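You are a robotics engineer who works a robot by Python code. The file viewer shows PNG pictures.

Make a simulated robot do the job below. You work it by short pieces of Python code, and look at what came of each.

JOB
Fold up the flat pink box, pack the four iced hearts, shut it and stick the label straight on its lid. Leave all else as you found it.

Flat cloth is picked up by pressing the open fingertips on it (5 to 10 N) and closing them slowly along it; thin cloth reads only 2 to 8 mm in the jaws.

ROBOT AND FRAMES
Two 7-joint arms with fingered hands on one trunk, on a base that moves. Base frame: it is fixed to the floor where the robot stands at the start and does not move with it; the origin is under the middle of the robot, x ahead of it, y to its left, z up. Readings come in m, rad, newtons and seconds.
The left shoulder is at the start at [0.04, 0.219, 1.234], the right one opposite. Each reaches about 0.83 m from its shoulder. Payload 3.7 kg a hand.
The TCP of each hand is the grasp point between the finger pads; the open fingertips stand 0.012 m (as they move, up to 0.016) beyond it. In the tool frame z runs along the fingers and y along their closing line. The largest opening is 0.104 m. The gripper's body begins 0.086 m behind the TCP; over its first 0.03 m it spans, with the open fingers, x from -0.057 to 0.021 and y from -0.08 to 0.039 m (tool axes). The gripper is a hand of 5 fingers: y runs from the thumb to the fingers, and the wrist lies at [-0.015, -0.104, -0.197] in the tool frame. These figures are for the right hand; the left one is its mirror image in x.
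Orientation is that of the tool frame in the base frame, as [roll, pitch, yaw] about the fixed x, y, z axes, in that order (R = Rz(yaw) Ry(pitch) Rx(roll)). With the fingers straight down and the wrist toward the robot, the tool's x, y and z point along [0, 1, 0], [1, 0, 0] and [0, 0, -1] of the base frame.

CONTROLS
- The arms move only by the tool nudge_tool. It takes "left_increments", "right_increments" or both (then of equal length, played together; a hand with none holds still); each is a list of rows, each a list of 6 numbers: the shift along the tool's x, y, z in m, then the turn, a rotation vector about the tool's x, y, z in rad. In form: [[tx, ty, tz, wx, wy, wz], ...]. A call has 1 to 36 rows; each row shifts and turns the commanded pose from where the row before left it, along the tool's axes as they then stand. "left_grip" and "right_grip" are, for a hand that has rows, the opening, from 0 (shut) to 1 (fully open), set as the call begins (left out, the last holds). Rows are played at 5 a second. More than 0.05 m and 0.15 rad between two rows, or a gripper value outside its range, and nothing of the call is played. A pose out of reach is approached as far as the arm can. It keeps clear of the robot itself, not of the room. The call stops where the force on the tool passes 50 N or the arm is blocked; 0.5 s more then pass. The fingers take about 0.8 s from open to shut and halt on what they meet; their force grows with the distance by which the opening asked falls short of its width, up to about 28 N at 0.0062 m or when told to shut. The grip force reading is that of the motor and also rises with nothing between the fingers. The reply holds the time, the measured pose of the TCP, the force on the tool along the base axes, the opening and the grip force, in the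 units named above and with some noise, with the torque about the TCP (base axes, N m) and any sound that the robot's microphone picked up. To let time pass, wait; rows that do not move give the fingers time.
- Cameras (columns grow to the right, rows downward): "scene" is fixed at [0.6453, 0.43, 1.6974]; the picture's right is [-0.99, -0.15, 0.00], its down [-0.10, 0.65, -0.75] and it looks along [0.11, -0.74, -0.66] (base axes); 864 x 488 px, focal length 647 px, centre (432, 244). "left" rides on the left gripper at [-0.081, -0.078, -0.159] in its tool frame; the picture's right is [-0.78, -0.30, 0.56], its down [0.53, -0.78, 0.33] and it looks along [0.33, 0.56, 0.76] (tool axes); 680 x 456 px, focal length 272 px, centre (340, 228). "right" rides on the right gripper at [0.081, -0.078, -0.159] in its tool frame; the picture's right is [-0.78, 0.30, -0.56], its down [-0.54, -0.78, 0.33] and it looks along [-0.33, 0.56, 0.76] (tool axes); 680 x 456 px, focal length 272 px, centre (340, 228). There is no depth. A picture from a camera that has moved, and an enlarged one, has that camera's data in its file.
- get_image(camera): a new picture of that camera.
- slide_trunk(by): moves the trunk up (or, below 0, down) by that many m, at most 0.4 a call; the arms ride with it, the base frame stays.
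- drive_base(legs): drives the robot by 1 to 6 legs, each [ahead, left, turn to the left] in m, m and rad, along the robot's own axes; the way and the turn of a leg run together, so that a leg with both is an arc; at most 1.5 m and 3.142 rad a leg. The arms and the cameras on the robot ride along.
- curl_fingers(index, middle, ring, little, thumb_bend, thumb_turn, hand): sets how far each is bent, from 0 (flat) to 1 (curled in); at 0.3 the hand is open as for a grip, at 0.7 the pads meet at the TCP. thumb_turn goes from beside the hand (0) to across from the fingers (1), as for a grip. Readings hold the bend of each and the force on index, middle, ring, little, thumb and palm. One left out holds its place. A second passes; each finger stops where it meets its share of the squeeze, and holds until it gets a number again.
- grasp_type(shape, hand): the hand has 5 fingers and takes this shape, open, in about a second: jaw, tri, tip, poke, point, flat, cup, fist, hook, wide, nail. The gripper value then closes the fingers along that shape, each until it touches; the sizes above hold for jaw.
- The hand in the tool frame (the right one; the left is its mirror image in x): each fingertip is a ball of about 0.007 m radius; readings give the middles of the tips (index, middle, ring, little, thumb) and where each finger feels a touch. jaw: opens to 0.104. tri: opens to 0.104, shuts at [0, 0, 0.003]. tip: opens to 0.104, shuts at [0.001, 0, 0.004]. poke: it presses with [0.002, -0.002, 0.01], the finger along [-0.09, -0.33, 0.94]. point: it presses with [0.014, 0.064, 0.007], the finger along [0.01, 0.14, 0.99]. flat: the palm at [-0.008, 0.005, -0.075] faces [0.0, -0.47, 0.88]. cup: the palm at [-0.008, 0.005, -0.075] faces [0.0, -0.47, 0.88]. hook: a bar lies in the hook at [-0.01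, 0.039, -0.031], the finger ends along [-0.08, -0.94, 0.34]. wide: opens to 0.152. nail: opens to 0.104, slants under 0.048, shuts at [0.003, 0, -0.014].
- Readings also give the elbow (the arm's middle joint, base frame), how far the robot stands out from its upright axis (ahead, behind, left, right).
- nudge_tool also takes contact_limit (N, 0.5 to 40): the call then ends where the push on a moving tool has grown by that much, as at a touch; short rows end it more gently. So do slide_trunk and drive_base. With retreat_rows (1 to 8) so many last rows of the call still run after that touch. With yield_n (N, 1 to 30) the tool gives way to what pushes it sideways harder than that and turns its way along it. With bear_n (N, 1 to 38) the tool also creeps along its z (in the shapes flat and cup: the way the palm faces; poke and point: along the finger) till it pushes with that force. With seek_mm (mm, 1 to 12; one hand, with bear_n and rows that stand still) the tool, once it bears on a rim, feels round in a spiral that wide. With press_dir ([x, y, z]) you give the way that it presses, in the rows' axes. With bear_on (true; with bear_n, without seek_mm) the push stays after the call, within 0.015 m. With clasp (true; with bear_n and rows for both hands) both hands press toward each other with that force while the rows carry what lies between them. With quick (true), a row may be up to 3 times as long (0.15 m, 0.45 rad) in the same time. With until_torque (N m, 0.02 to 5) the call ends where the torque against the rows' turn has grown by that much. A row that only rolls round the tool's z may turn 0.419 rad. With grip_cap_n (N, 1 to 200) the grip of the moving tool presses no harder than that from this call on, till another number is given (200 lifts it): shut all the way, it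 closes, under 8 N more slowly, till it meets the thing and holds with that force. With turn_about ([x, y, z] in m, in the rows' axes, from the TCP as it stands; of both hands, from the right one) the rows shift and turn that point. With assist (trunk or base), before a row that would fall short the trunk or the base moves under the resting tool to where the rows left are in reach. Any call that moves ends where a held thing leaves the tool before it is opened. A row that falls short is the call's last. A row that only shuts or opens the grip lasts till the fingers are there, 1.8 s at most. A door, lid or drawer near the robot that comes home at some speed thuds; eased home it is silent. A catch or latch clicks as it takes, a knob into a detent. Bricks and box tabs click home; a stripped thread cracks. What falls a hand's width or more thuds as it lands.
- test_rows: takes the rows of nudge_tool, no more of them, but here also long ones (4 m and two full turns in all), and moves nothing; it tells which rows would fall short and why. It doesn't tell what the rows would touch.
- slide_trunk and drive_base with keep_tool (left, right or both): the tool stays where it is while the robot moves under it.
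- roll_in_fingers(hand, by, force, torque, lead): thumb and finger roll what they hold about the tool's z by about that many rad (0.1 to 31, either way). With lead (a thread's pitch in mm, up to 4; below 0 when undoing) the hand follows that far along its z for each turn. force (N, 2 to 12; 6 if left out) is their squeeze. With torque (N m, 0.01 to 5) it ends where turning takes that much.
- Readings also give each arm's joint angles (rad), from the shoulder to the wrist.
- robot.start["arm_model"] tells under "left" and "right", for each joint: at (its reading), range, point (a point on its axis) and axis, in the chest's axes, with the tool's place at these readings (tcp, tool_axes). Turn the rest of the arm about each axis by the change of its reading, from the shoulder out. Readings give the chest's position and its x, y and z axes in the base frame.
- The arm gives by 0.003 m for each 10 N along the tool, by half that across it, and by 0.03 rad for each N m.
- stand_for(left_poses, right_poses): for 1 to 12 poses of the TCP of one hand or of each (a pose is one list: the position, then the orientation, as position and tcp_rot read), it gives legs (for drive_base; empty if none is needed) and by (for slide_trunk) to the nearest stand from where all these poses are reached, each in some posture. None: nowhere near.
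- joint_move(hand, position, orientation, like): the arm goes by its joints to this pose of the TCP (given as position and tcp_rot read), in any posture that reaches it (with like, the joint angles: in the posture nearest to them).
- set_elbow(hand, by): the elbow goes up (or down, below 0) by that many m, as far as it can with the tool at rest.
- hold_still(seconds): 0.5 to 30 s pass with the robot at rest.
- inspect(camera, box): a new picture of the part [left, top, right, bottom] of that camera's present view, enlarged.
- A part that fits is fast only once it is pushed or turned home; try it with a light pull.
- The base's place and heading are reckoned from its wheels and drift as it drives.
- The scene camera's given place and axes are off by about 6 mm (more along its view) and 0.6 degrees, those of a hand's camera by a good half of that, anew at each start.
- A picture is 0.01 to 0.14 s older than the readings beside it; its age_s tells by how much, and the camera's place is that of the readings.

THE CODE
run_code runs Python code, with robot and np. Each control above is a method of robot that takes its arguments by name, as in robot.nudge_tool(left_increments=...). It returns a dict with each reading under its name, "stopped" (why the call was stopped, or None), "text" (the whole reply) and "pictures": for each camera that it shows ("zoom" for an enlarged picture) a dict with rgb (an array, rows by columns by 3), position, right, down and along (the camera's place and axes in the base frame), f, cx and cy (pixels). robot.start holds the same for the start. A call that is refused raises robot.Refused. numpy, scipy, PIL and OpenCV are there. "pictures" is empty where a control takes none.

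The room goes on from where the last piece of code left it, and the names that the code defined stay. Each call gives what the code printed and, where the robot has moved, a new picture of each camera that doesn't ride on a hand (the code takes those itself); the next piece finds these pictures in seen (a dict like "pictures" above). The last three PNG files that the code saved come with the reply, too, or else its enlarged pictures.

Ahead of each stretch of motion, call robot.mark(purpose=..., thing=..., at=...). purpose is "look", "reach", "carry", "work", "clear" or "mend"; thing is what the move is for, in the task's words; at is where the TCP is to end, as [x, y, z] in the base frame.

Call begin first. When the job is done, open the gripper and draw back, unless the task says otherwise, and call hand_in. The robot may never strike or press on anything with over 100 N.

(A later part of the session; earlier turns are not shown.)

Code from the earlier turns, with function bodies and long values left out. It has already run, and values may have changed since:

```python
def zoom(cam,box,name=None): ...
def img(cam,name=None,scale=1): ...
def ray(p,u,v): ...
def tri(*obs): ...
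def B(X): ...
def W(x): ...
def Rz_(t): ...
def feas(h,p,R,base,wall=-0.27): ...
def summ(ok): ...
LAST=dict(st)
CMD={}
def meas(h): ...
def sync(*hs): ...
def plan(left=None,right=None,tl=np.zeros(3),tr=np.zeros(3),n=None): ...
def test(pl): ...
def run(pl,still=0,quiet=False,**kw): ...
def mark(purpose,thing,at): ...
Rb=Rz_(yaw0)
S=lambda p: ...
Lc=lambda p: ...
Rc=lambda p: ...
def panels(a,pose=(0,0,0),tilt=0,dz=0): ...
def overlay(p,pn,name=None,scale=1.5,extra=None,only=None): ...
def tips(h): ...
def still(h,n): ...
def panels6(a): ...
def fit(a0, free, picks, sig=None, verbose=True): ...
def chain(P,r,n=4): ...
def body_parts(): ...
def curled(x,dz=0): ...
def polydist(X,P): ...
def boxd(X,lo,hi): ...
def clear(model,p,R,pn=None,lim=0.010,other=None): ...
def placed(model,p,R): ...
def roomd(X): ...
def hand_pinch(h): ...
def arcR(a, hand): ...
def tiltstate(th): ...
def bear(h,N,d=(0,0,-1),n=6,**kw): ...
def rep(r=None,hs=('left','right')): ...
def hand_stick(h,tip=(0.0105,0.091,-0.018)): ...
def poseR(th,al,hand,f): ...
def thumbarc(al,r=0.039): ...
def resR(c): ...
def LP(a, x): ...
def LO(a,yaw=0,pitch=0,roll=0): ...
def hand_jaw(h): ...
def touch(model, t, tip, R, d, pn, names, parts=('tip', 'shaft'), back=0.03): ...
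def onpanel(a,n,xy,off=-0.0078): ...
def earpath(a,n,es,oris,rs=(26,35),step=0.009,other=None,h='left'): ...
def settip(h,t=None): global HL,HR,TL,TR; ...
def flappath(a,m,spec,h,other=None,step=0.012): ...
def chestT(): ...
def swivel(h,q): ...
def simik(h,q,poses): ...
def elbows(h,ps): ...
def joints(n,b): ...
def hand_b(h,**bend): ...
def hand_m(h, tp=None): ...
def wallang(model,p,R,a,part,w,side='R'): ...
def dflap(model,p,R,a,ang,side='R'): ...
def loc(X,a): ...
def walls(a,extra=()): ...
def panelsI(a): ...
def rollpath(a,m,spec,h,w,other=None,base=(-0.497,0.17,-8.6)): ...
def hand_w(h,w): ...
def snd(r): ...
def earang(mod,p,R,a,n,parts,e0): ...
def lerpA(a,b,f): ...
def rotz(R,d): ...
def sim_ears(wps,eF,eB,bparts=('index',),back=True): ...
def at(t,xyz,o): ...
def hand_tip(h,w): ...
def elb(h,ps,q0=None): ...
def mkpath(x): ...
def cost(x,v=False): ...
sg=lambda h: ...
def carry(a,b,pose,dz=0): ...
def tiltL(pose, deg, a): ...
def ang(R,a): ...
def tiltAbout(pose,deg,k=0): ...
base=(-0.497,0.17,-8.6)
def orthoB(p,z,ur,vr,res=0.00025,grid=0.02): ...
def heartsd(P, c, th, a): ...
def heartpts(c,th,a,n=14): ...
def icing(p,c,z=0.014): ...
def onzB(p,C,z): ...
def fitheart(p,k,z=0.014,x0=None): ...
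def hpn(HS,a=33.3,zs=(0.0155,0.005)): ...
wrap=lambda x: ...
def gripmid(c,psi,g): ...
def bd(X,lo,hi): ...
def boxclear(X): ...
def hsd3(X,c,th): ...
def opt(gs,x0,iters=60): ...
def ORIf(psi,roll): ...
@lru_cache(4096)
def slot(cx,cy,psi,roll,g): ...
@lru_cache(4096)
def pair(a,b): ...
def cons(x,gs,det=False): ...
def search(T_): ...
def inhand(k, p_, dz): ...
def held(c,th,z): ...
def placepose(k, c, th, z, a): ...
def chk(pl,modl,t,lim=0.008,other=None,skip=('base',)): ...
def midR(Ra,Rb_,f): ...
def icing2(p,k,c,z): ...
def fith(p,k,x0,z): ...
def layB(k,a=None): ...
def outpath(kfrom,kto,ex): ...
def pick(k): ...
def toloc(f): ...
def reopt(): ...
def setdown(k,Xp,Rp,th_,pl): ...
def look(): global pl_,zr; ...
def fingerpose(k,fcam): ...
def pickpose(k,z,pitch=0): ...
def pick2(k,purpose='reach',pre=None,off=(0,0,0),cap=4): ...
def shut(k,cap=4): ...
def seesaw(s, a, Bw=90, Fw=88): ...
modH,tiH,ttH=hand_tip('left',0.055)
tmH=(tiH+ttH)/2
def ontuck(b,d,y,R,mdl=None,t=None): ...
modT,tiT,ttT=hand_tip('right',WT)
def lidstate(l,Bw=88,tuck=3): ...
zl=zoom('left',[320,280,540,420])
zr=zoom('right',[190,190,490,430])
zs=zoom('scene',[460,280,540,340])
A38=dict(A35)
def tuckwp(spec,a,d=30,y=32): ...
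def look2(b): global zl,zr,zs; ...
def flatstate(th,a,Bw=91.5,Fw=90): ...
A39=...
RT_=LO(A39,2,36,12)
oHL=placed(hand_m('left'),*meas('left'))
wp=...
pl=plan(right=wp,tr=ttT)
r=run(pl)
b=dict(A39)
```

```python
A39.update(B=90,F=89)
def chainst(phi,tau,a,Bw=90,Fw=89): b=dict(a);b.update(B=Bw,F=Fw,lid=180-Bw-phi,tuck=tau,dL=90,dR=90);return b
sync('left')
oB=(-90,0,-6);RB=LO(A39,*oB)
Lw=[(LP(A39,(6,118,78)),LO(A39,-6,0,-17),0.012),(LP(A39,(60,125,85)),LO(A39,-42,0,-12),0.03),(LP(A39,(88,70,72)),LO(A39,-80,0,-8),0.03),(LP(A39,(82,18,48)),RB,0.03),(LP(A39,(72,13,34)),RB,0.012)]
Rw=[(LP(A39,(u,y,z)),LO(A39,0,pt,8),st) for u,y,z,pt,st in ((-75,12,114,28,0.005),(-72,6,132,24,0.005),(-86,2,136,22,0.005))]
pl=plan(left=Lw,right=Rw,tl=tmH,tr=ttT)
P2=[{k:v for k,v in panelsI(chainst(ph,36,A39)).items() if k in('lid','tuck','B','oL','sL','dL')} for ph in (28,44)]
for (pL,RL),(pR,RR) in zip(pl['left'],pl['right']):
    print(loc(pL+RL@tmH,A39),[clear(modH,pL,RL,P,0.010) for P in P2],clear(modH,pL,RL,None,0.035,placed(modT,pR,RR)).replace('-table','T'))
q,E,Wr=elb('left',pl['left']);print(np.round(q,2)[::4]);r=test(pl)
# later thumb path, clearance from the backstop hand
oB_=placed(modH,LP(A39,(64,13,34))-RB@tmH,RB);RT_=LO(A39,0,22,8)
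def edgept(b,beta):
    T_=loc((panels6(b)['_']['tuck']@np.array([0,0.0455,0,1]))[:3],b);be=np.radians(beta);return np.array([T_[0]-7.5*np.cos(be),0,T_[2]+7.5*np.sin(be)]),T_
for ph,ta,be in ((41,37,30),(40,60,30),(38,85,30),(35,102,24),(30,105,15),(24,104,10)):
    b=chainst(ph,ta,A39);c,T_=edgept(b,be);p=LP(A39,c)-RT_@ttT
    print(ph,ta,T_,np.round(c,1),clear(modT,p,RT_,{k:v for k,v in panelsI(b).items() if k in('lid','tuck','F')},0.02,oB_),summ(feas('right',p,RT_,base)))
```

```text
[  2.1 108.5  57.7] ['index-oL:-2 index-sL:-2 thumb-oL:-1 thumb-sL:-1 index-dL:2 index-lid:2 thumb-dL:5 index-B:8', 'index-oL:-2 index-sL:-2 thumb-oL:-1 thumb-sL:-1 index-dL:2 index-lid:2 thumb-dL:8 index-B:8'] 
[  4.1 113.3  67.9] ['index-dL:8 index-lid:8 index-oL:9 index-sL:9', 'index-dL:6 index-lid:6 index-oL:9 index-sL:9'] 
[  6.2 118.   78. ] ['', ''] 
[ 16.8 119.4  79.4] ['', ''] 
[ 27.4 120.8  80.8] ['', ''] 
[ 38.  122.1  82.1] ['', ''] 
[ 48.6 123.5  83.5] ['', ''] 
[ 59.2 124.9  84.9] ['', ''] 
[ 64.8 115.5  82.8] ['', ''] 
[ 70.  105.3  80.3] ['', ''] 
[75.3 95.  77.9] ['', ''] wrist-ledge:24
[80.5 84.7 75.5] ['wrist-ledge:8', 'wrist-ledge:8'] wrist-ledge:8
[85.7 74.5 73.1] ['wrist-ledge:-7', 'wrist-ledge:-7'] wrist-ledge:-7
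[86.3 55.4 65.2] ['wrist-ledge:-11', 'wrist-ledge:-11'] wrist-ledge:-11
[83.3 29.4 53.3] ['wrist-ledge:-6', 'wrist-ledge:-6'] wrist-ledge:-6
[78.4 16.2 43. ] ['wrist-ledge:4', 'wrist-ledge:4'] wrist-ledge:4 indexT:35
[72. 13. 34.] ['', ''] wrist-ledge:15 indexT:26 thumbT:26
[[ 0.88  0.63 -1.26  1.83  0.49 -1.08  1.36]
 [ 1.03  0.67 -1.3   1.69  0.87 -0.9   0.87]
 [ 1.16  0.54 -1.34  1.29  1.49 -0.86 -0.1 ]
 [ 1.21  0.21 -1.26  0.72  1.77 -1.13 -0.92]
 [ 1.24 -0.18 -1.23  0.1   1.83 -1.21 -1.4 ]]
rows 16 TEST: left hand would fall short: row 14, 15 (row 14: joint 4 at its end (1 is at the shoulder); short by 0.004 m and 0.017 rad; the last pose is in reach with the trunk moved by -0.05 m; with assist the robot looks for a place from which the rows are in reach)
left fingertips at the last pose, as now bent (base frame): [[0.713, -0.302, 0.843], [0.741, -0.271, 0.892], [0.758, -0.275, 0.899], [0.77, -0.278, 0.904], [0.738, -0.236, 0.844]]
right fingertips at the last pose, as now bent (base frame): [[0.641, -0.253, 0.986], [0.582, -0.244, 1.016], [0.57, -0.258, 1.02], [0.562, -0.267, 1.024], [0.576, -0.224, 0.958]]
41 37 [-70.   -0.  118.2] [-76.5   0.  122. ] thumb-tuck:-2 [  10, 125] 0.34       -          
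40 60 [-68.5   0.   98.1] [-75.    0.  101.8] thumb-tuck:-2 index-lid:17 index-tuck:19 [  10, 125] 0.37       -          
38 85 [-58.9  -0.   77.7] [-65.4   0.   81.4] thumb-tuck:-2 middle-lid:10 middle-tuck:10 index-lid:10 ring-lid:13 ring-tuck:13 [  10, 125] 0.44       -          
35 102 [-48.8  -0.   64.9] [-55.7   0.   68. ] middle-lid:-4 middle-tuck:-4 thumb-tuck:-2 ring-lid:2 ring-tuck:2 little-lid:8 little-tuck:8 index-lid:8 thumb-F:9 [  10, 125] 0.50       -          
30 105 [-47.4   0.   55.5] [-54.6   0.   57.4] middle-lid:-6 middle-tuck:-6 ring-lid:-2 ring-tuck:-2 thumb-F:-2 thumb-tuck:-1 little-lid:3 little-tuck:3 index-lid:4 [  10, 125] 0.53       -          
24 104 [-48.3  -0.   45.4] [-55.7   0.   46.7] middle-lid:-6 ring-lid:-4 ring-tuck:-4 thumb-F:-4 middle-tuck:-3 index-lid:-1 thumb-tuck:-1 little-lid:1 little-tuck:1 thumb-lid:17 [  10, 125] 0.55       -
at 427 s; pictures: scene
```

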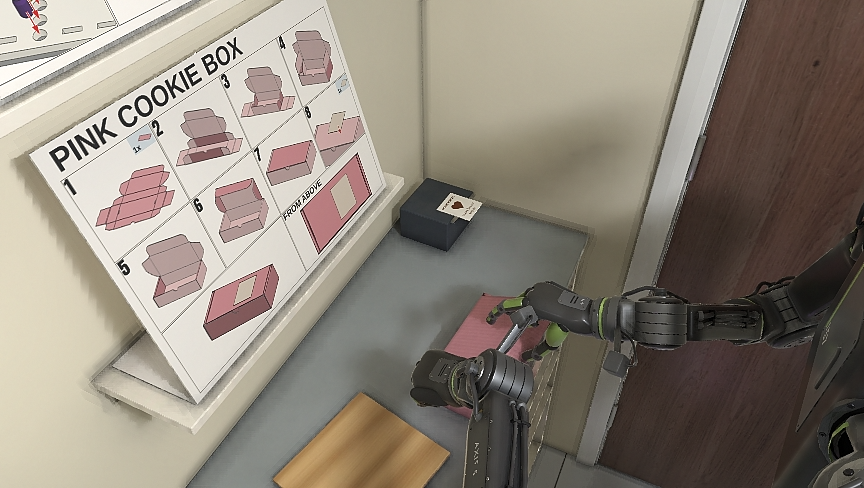

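```python
for w_,pt,rl in ((0.062,32,8),(0.062,38,5),(0.085,25,5),(0.085,32,5),(0.10,25,5),(0.10,30,0)):
    m_,_,t_=hand_tip('right',w_);R_=LO(A39,0,pt,rl);o=[]
    for ph,ta,be in ((35,102,24),(24,104,10)):
        b=chainst(ph,ta,A39);c,T_=edgept(b,be);p=LP(A39,c)-R_@t_
        o.append(clear({k:v for k,v in m_.items() if k!='thumb'},p,R_,{k:v for k,v in panelsI(b).items() if k in('lid',)},0.02))
    dr=m_['thumb'][-1,:3]-m_['thumb'][-4,:3]
    print(w_,pt,rl,o,'thumb slant %.0f'%np.degrees(np.arctan2(dr[1],dr[2])),summ(feas('right',p,R_,base)))
m_,_,t_=hand_tip('right',0.085);R_=LO(A39,0,30,5)
oR_=np.vstack([placed(m_,LP(A39,edgept(chainst(ph,ta,A39),be)[0])-R_@t_,R_) for ph,ta,be in ((42,37,30),(35,102,24),(24,104,10))])
for o in [(0,0,-50),(-15,0,-50),(-25,0,-45),(-15,-10,-45),(-35,0,-35),(-30,10,-40)]:
    R_=LO(A39,*o);p=LP(A39,(65,12,32))-R_@ttH
    print(o,[clear(modH,p,R_,{k:v for k,v in panelsI(chainst(ph,36,A39,85)).items() if k in('lid','tuck','B','oL','dL')},0.015) for ph in (44,)],'|',clear(modH,p,R_,None,0.04,oR_),summ(feas('left',p,R_,base)))
```

```text
0.062 32 8 ['middle-lid:4 ring-lid:8 little-lid:14 index-lid:15', 'middle-lid:-6 ring-lid:0 little-lid:6 index-lid:7'] thumb slant 12 [  10, 125] 0.54 [  10,  85] 0.23 
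0.062 38 5 ['middle-lid:9 ring-lid:14 index-lid:18', 'middle-lid:-1 ring-lid:6 index-lid:12 little-lid:12'] thumb slant 12 [  10, 125] 0.55 [  10, 100] 0.43 
0.085 25 5 ['middle-lid:3 ring-lid:7 little-lid:13', 'middle-lid:3 ring-lid:4 little-lid:8 index-lid:19'] thumb slant 5 [  10, 125] 0.57       -          
0.085 32 5 ['middle-lid:6 ring-lid:12 little-lid:18', 'middle-lid:3 ring-lid:5 little-lid:10'] thumb slant 5 [  10, 125] 0.55 [  10,  75] 0.23 
0.1 25 5 ['middle-lid:10 ring-lid:11 little-lid:16', 'middle-lid:9 ring-lid:10 little-lid:14'] thumb slant 0 [  10, 125] 0.58       -          
0.1 30 0 ['middle-lid:11 ring-lid:15', 'middle-lid:10 ring-lid:12 little-lid:17'] thumb slant 0 [  10, 125] 0.58 [  10,  60] 0.23 
(0, 0, -50) ['thumb-B:-4 thumb-lid:-4 wrist-dL:12 wrist-lid:12'] | little-table:23 index-table:25 thumb-table:25 ring-table:28 middle-table:40 [ -20, 125] 0.80 [  -5, 125] 0.63 
(-15, 0, -50) ['thumb-B:-0 thumb-lid:0'] | little-table:23 index-table:25 thumb-table:25 ring-table:28 middle-table:40 [ -30, 125] 0.71 [ -30, 125] 0.52 
(-25, 0, -45) ['thumb-B:2 thumb-lid:2'] | index-table:25 thumb-table:25 little-table:29 ring-table:33 [ -30, 100] 0.61 [ -30, 125] 0.46 
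(-15, -10, -45) ['thumb-B:2 thumb-lid:3'] | index-table:16 little-table:22 thumb-table:25 ring-table:25 middle-table:35 [ -30, 110] 0.58 [ -30, 125] 0.30 
(-35, 0, -35) ['thumb-B:2 thumb-lid:3'] | index-table:24 thumb-table:25 [ -30, 110] 0.53 [ -25, 125] 0.44 
(-30, 10, -40) ['thumb-B:-1 thumb-lid:-0'] | thumb-table:25 index-table:34 [ -25, 125] 0.71 [ -25, 125] 0.61
at 427 s; pictures: none, as the robot has not moved
```

```python
sync('left')
RB=LO(A39,-25,0,-45)
Lw=[(LP(A39,(-28,122,80)),LO(A39,-5,0,-20),0.012),(LP(A39,(40,135,80)),LO(A39,-14,0,-32),0.03),(LP(A39,(84,105,58)),LO(A39,-22,0,-42),0.03),(LP(A39,(82,40,40)),RB,0.03),(LP(A39,(73,12,33)),RB,0.015)]
Rw=[(LP(A39,(u,y,z)),LO(A39,0,pt,rl),st) for u,y,z,pt,rl,st in ((-75,12,114,28,7,0.005),(-69,3,136,24,4,0.005))]
pl=plan(left=Lw,right=Rw,tl=ttH,tr=ttT)
P2=[{k:v for k,v in panelsI(chainst(ph,36,A39)).items() if k in('lid','tuck','B','oL','sL','dL')} for ph in (28,44)]
cl=[]
for (pL,RL),(pR,RR) in zip(pl['left'],pl['right']):
    cl.append(clear(modH,pL-[0,0,0.008],RL,P2[1],0.006)+'|'+clear(modH,pL,RL,None,0.02,placed(modT,pR,RR)));print(loc(pL+RL@ttH,A39),cl[-1])
q,E,Wr=elb('left',pl['left']);print(np.round(q,2)[::4]);r=test(pl)
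WT=0.104;modT2,tiT2,ttT2=hand_tip('right',WT);RT_=LO(A39,0,24,4)
oB_=placed(modH,LP(A39,(65,12,32))-RB@ttH,RB)
for ph,ta,be in ((42,37,30),(35,102,24),(24,104,10)):
    b=chainst(ph,ta,A39);c,T_=edgept(b,be);p=LP(A39,c)-RT_@ttT2
    print(ph,ta,clear(modT2,p,RT_,{k:v for k,v in panelsI(b).items() if k in('lid',)},0.03,oB_))
```

```text
[-32.6 110.4  57.4] index-oL:-7 index-sL:-7 thumb-oL:-3 thumb-sL:-3 index-dL:2 index-lid:2 index-B:6|
[-30.6 115.6  67.6] index-oL:1 index-sL:1 thumb-oL:4 thumb-sL:4 index-dL:6 index-lid:6|
[-28.5 120.8  77.7] |
[ -5.8 126.2  80. ] |
[ 22.7 131.7  80. ] |
[ 48.7 129.1  75.7] |
[ 70.9 114.   64.6] |
[83.6 93.6 54.8] |
[82.8 65.6 47.1] |
[81.6 38.9 39.7] |
[77.3 25.4 36.4] |
[73. 12. 33.] |
[[ 0.88  0.63 -1.26  1.83  0.49 -1.08  1.36]
 [ 0.98  0.69 -1.24  1.56  1.02 -0.71  0.9 ]
 [ 1.    0.27 -1.09  0.73  1.86 -0.75 -0.17]]
rows 11 TEST: every row is in reach
left fingertips at the last pose, as now bent (base frame): [[0.775, -0.321, 0.841], [0.778, -0.264, 0.871], [0.789, -0.25, 0.866], [0.798, -0.24, 0.862], [0.726, -0.27, 0.843]]
right fingertips at the last pose, as now bent (base frame): [[0.657, -0.257, 0.989], [0.598, -0.245, 1.018], [0.586, -0.259, 1.022], [0.577, -0.268, 1.027], [0.592, -0.229, 0.958]]
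42 37 
35 102 middle-lid:12 ring-lid:13 little-lid:17 thumb-lid:18
24 104 thumb-lid:9 middle-lid:10 ring-lid:12 little-lid:16
at 427 s; pictures: scene
```

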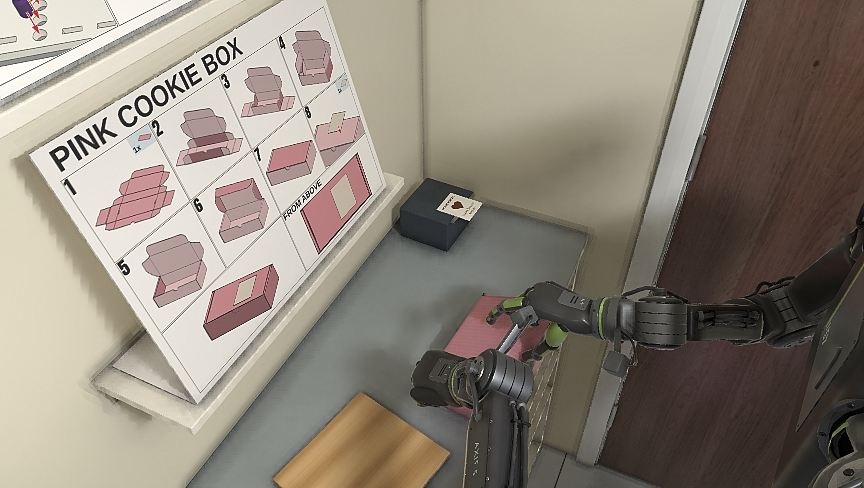

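```python
Lw=[(LP(A39,(-28,122,86)),LO(A39,-5,0,-20),0.012),(LP(A39,(40,135,86)),LO(A39,-14,0,-32),0.03),(LP(A39,(86,105,64)),LO(A39,-22,0,-42),0.03),(LP(A39,(84,44,46)),RB,0.03),(LP(A39,(75,17,39)),RB,0.015)]
pl=plan(left=Lw,right=Rw,tl=ttH,tr=ttT)
mark('mend','the pink box (left thumb behind it as a backstop)',pl['left'][-1][0])
r=run(pl);sync('left')
print([loc(x,A39) for x in tips('left')[[0,4]]],loc(tips('right')[4],A39))
b=chainst(40,36,A39)
pl_=img('left');pr_=img('right');overlay(Lc(pl_),panels6(b),'l.png',1.5,only=('lid','tuck','F','B'));overlay(Rc(pr_),panels6(b),'r.png',1.5,only=('lid','tuck','F'))
zs=zoom('scene',[415,250,585,435]);overlay(S(zs),panels6(b),'zs.png',1.4,only=('lid','tuck','F','B'))
```

```text
left tcp [0.1053 0.0543 0.0277] err [ -2.    3.7 -13.4] 0.024 F [-1.  -0.4 -0.5] M [-0.    0.01  0.  ] w 0.0559 ff [0.0, 0.0, 0.0, 0.1, 0.1, 0.0]
    q [0.958, 0.147, -1.009, 0.654, 1.759, -0.747, -0.168] elbow [-0.159  0.375  0.239] index [134.4  34.3  23.4] [0.0002, 0.0353, 0.0047]
right tcp [-0.0359  0.0596  0.1543] err [-0.5 -0.1 -0.1] 0.002 F [ 0.3 -1.2 -0.1] M [0.   0.   0.01] w 0.0614 ff [0.1, 0.1, 0.1, 0.0, 0.1, 0.1]
    q [0.382, 0.267, -0.784, 2.187, -0.244, -1.456, 0.813] elbow [-0.372 -0.14   0.132] index [  0.8  56.1 165.7] [0.0002, 0.0383, 0.0046]
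[array([136.2, -10.1,  23.4]), array([71.9, 20.7, 25.7])] [-70.5   2.6 135.5]
at 430 s; pictures: scene, l.png, r.png, zs.png
```

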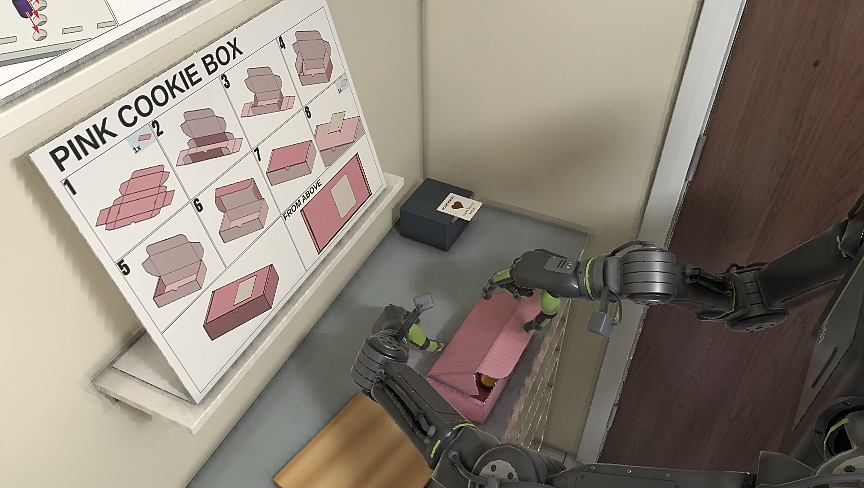

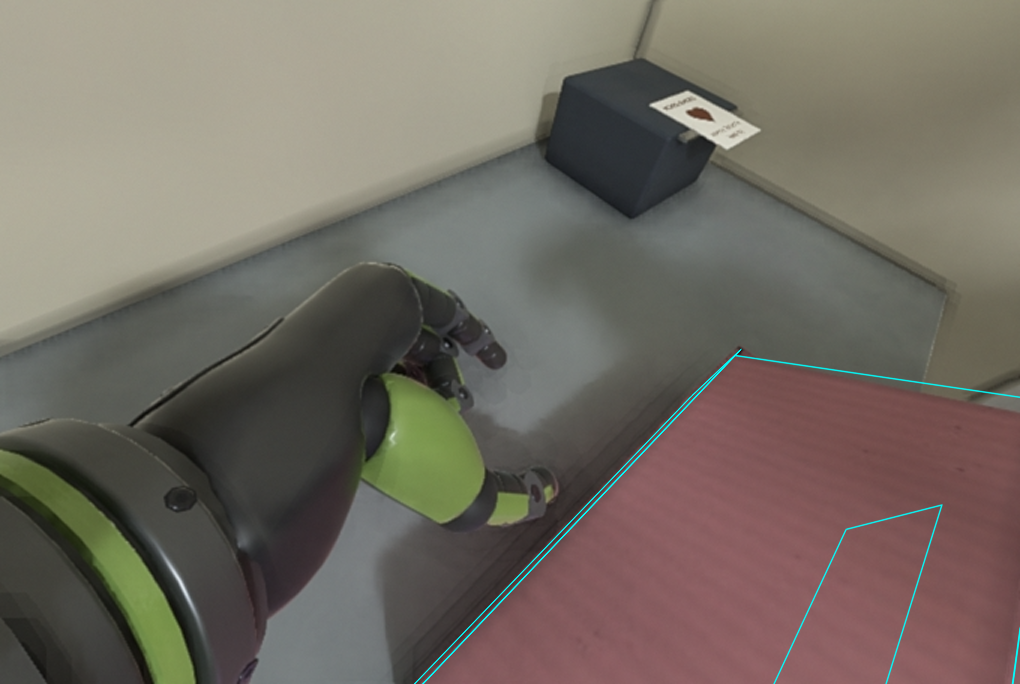

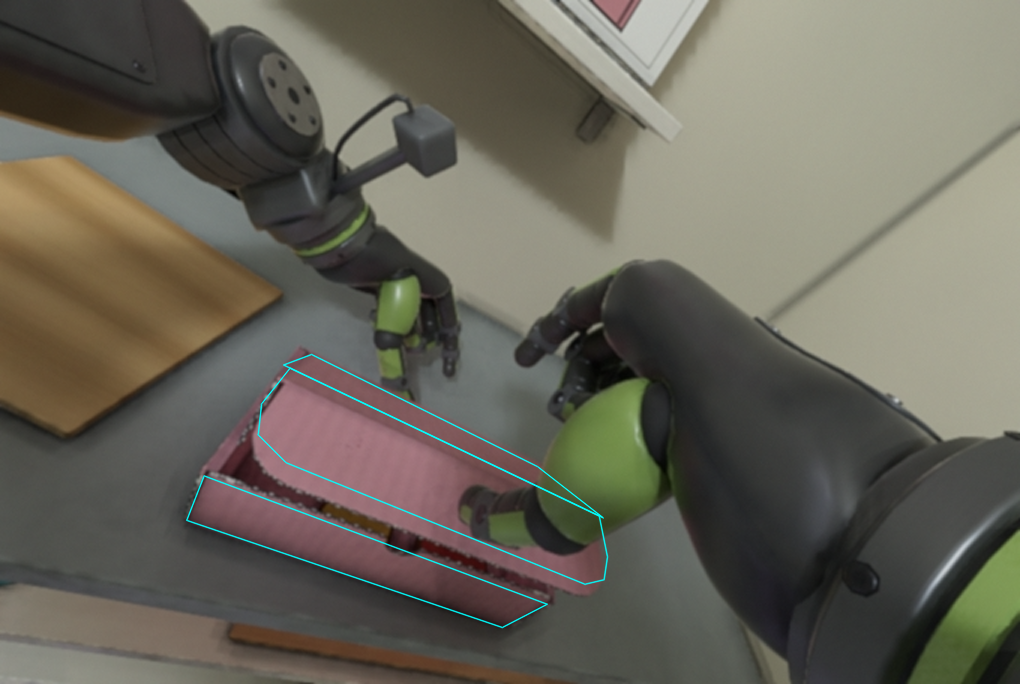

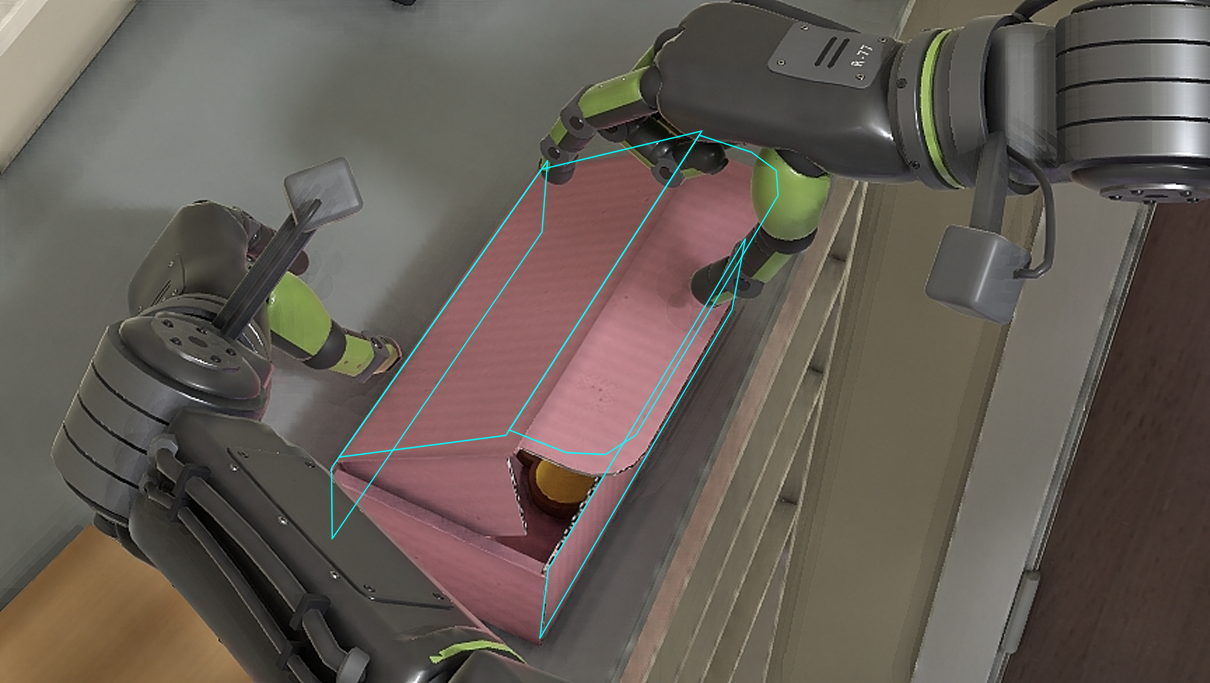

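```python
zs=zoom('scene',[420,330,530,430]);zr=zoom('right',[110,220,420,430])
b=chainst(33,36,A39)
b=fit(b,['u','v','yaw','B','F','lid'],[(S(zoom('scene',[415,250,585,435])),1.4,[('lid',1,339,461),('lid',2,512,455),('F',2,547,571),('F',1,541,641)]),(Rc(pr_),1.5,[('F',2,207,470),('F',3,551,600)]),(Lc(pl_),1.5,[('lid',0,735,357)])],sig={'B':2,'F':3,'u':3,'v':3,'yaw':2})
overlay(S(zs),panels6(b),'zs.png',1.5,only=('lid','tuck','F','dL'));overlay(Rc(zr),panels6(b),'zr.png',1.8,only=('lid','tuck','F'))
```

```text
resid mm lid 2 [ 2.  -0.7]
  resid mm F 3 [-3.2  0.1]
fit {'u': '-0.9±0.9', 'v': '56.2±0.6', 'yaw': '-4.5±0.3', 'B': '89.9±1.2', 'F': '91.6±1.4', 'lid': '54.9±1.8'} rms 1.02
at 430 s; pictures: zs.png, zr.png
```

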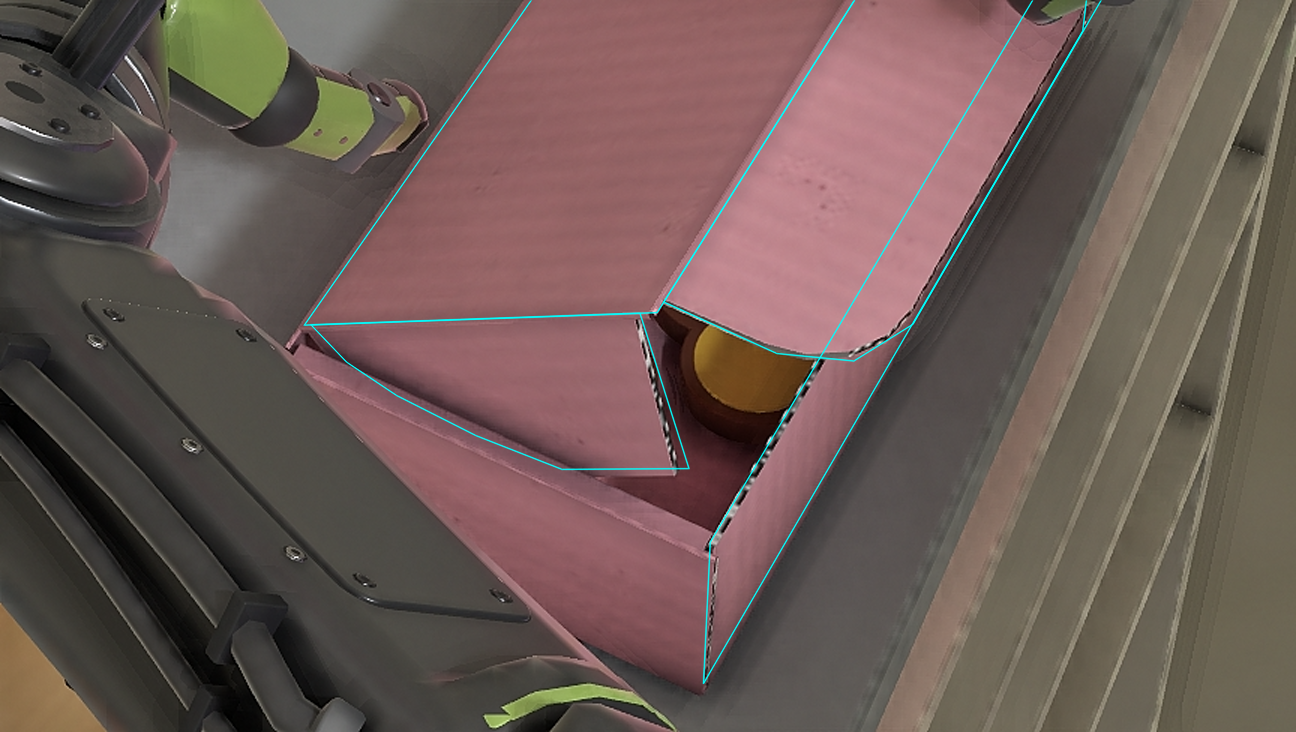

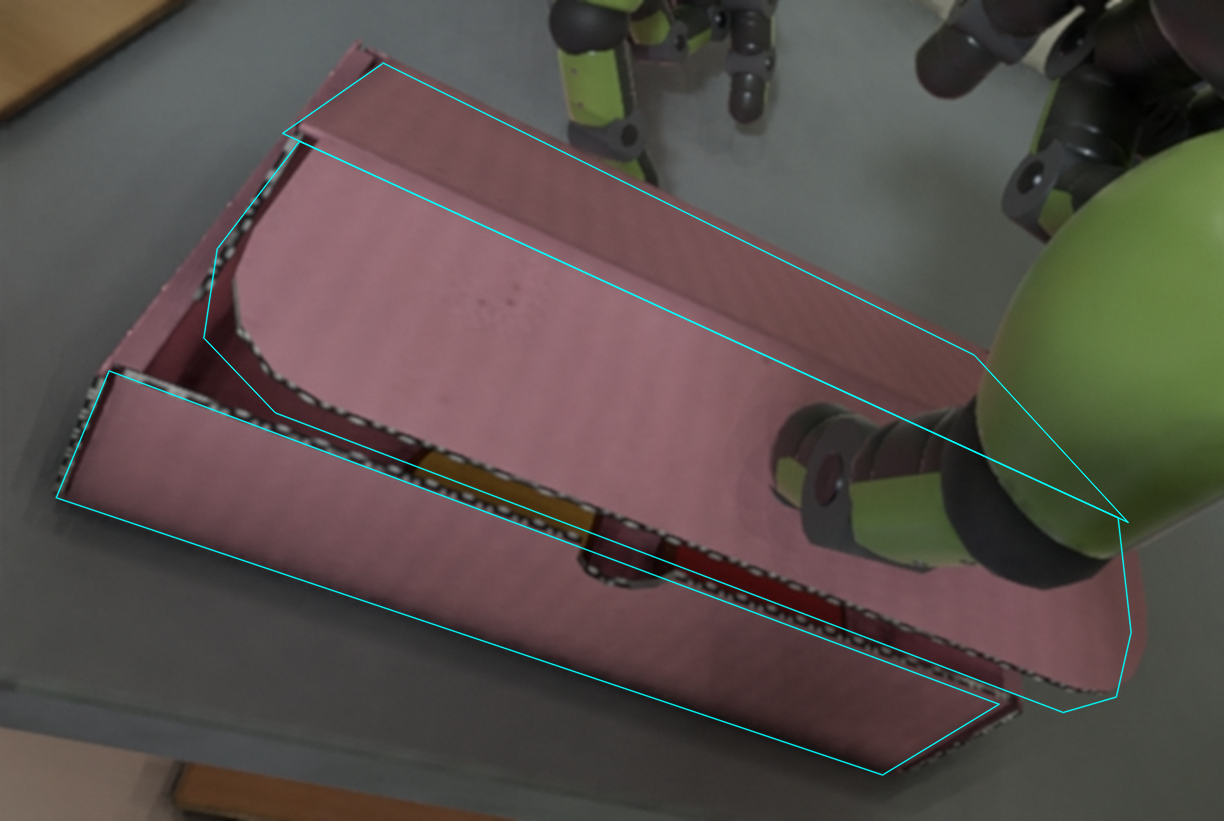

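```python
A40=dict(b);A40.update(F=91,B=90,tuck=34)
for px in ((582,540),(668,572),(625,586)):
    o,d=ray(Rc(zr),px[0]/1.8,px[1]/1.8);o=loc(B(o),A40);d=(Rb.T@d)@Rz_(np.radians(A40['yaw']));print('notch',np.round(o+d*(-50.5-o[0])/d[0],1))
mL=hand_m('left');tL=np.array(LAST['left_fingertips'][4]);RB=CMD['left'][1]
for u in (62,63,64,65):
    p=LP(A40,(u,14,28))-RB@tL;print(u,[clear(mL,p,RB,{k:v for k,v in panelsI(chainst(35,36,A40,Bw)).items() if k in('lid','B')},0.012) for Bw in (90,85)])
RT_=LO(A40,0,24,4);modT,tiT,ttT=modT2,tiT2,ttT2
pl=plan(left=[(LP(A40,(63.5,14,28)),RB,0.003)],right=[(LP(A40,(-93,1,120)),RT_,0.004),(LP(A40,(-88,0,112)),RT_,0.004)],tl=tL,tr=ttT)
mark('reach','the tuck (its free edge)',pl['right'][-1][0])
r=run(pl,right_grip=1.0)
print(loc(tips('left')[4],A40),loc(tips('right')[4],A40),LAST['right_fingertips'][4],ttT)
zs=zoom('scene',[470,300,570,400]);zr=zoom('right',[200,280,420,440])
overlay(S(zs),panels6(A40),'zs.png',1.5,only=('lid','tuck','F'),extra=tips('right')[4]);overlay(Rc(zr),panels6(A40),'zr.png',1.8,only=('lid','tuck','F'),extra=tips('right')[4])
```

```text
notch [-50.5   9.7  55.2]
notch [-50.5 -10.3  55.4]
notch [-50.5  -5.7  44. ]
62 ['thumb-B:3 thumb-lid:8', 'thumb-B:1 thumb-lid:4']
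63 ['thumb-B:4 thumb-lid:9', 'thumb-B:2 thumb-lid:5']
64 ['thumb-B:5 thumb-lid:10', 'thumb-B:3 thumb-lid:6']
65 ['thumb-B:6 thumb-lid:11', 'thumb-B:4 thumb-lid:7']
left tcp [0.0957 0.0493 0.031 ] err [-0.3 -0.1  1. ] 0.002 F [ 0.4  1.2 -0.9] M [-0.01  0.02 -0.01] w 0.0559 ff [0.0, 0.1, 0.1, 0.0, 0.1, 0.1]
    q [0.955, 0.185, -1.082, 0.749, 1.77, -0.702, -0.089] elbow [-0.159  0.383  0.24 ] index [124.8  29.3  26.6] [0.0002, 0.0353, 0.0047]
right tcp [-0.0369  0.0567  0.1398] err [-0.9 -0.4  1. ] 0.005 F [-0.1 -0.1 -0.2] M [ 0.01 -0.02 -0.02] w 0.1036 ff [0.0, 0.1, 0.1, 0.0, 0.0, 0.0]
    q [0.349, 0.286, -0.789, 2.169, -0.262, -1.407, 0.833] elbow [-0.384 -0.142  0.13 ] index [ 18.5  50.9 161.5] [0.0003, 0.0597, 0.0026]
[63.2 13.9 29.1] [-89.6  -0.8 114.4] [-0.0005, -0.0594, 0.0015] [ 0.     -0.0593  0.003 ]
at 431 s; pictures: scene, zs.png, zr.png
```

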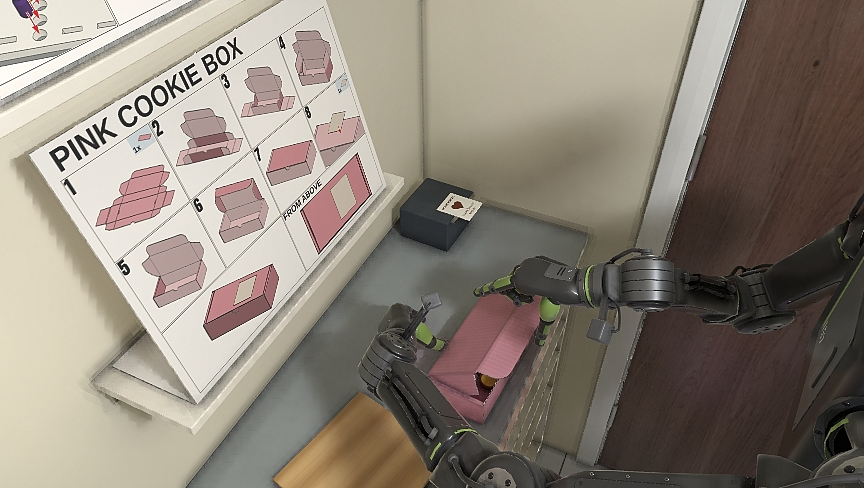

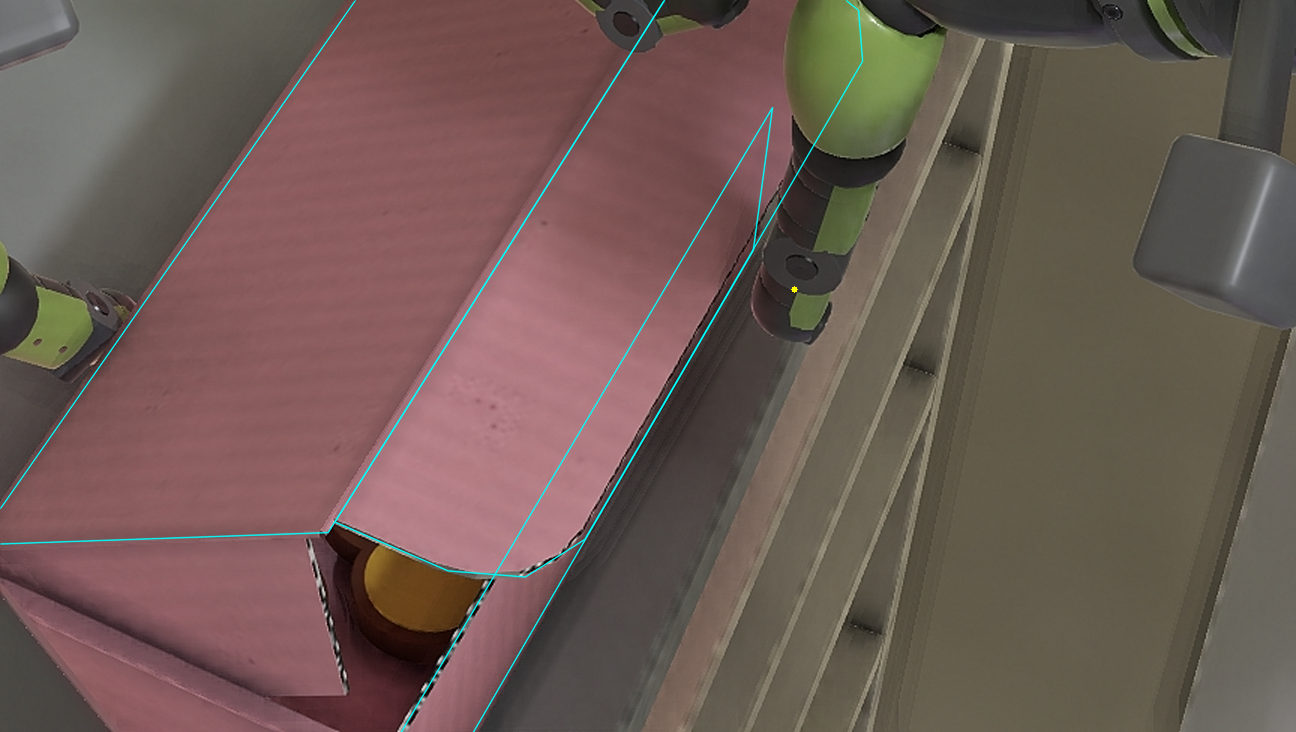

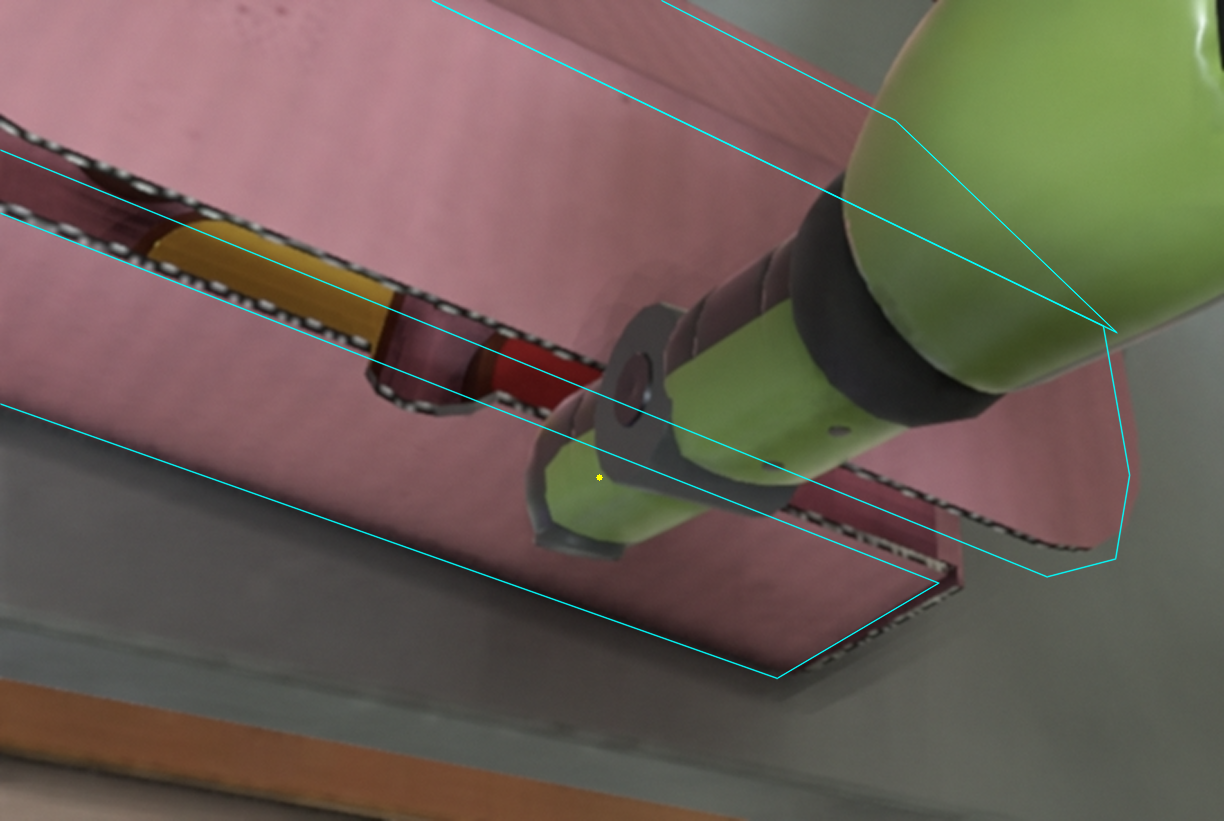

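```python
def lineuz(obs,a):
    A_=[];b_=[]
    for p,sc,pts in obs:
        for px in pts:
            o,d=ray(p,px[0]/sc,px[1]/sc);o=loc(B(o),a);d=(Rb.T@d)@Rz_(np.radians(a['yaw']))
            n=np.array([d[2],-d[0]]);n/=np.linalg.norm(n);A_.append(n);b_.append(n@o[[0,2]])
    x=np.linalg.lstsq(np.array(A_),np.array(b_),rcond=None)[0];return np.round(x,1),np.round(np.array(A_)@x-b_,1)
print('edge',lineuz([(S(zs),1.5,[(600,500),(700,330)]),(Rc(zr),1.8,[(200,211),(500,329),(1000,526)])],A40))
print('wall top',lineuz([(S(zs),1.5,[(412,722),(480,602)]),(Rc(zr),1.8,[(100,243),(300,322),(880,543)])],A40))
X,e=tri((S(zs),787/1.5,305/1.5),(Rc(zr),584/1.8,478/1.8));print('ball',loc(B(X),A40),e, loc(B(zr['position']),A40))
```

```text
edge (array([-76.3, 112.6]), array([ 0.1, -0.1, -0.7, -0.2,  0.9]))
wall top (array([-52.1,  57.1]), array([-0.3,  0.3, -0.4, -0.4,  0.8]))
ball [-88.5  -0.4 110.1] [0.0006 0.0006] [-171.9   72.9  257.4]
at 431 s; pictures: none, as the robot has not moved
```

```python
print('ball',lineuz([(S(zs),1.5,[(787,305)]),(Rc(zr),1.8,[(584,478)])],A40))
print('crease',lineuz([(S(zs),1.5,[(338,515),(600,90)]),(Rc(zr),1.8,[(500,0),(820,160)])],A40), loc(panels6(A40)['lid'][2],A40))
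z3=zoom('scene',[515,325,555,350],'z3.png');z4=zoom('right',[290,340,370,400],'z4.png')
```

```text
ball (array([-89.6, 113.4]), array([0., 0.]))
crease (array([-32.2, 114.1]), array([-0.6,  0.6,  0.1, -0.1])) [-30.9  97.  106.9]
at 431 s; pictures: z3.png, z4.png
```

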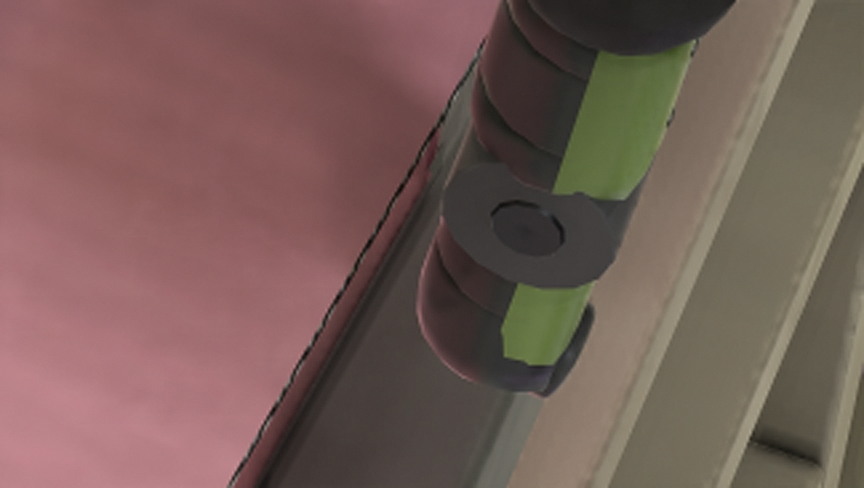

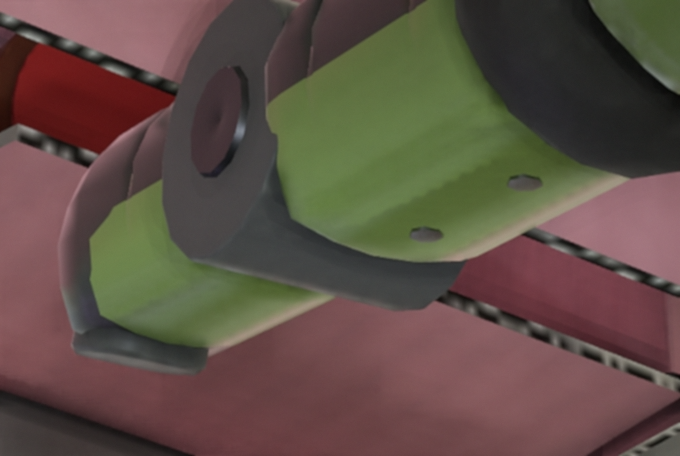

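```python
ttT=np.array([0.0,-0.0594,0.002])
def ew(ph,ta,be=25,Bw=90):
    b=chainst(ph,ta,A40,Bw,91);T_=loc((panels6(b)['_']['tuck']@np.array([0,0.0455,0,1]))[:3],b);be=np.radians(be)
    return np.array([T_[0]-7*np.cos(be),0,T_[2]+7*np.sin(be)]),b
cur=loc(CMD['right'][0]+CMD['right'][1]@ttT,A40);off=cur-loc(tips('right')[4],A40);print(cur,off)
wp=[]
for ph,ta in ((35.3,34),(35.3,45),(35.3,58),(35.3,72)):
    c,b=ew(ph,ta);c=c+[0,0,0.3];print(ph,ta,np.round(c,1));wp.append((LP(A40,c),RT_,0.004))
pl=plan(right=wp,tr=ttT)
mark('work','the tuck (fold it in)',pl['right'][-1][0])
r=run(pl);print(LAST['left_finger forces'],loc(tips('right')[4],A40),LAST['right_fingertips'][4],r.get('heard'))
def look3(b):
    global zs,zr
    zs=zoom('scene',[420,300,570,430]);zr=zoom('right',[130,220,450,450])
    overlay(S(zs),panels6(b),'zs.png',1.5,only=('lid','tuck','F'),extra=tips('right')[4]);overlay(Rc(zr),panels6(b),'zr.png',1.8,only=('lid','tuck','F'),extra=tips('right')[4])
look3(b)
```

```text
[-88.5  -0.1 112.9] [ 1.1  0.7 -1.5]
35.3 34 [-82.5   0.  111.5]
35.3 45 [-81.9   0.  102.8]
35.3 58 [-79.    0.   92.9]
35.3 72 [-73.5   0.   83.3]
extra {'left_touch': [None, None, None, None, [-0.0041, -0.0512, -0.0147]], 'right_touch': [None, None, None, None, [0.0005, -0.0471, -0.0159]]}
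right tcp [-0.0218  0.0555  0.109 ] err [-0.6 -0.5 -0.2] 0.005 F [-1.2  0.4  1.2] M [-0.01  0.03  0.02] w 0.1036 ff [0.0, 0.0, 0.0, 0.0, 1.8, 0.0]
    q [0.34, 0.3, -0.801, 2.068, -0.276, -1.299, 0.88] elbow [-0.386 -0.147  0.13 ] index [ 33.6  49.7 130.7] [0.0003, 0.0597, 0.0026]
[0.0, 0.1, 0.0, 0.0, 1.0, 0.0] [-76.    0.2  83.5] [0.0006, -0.0609, 0.001] None
at 434 s; pictures: scene, zs.png, zr.png
```

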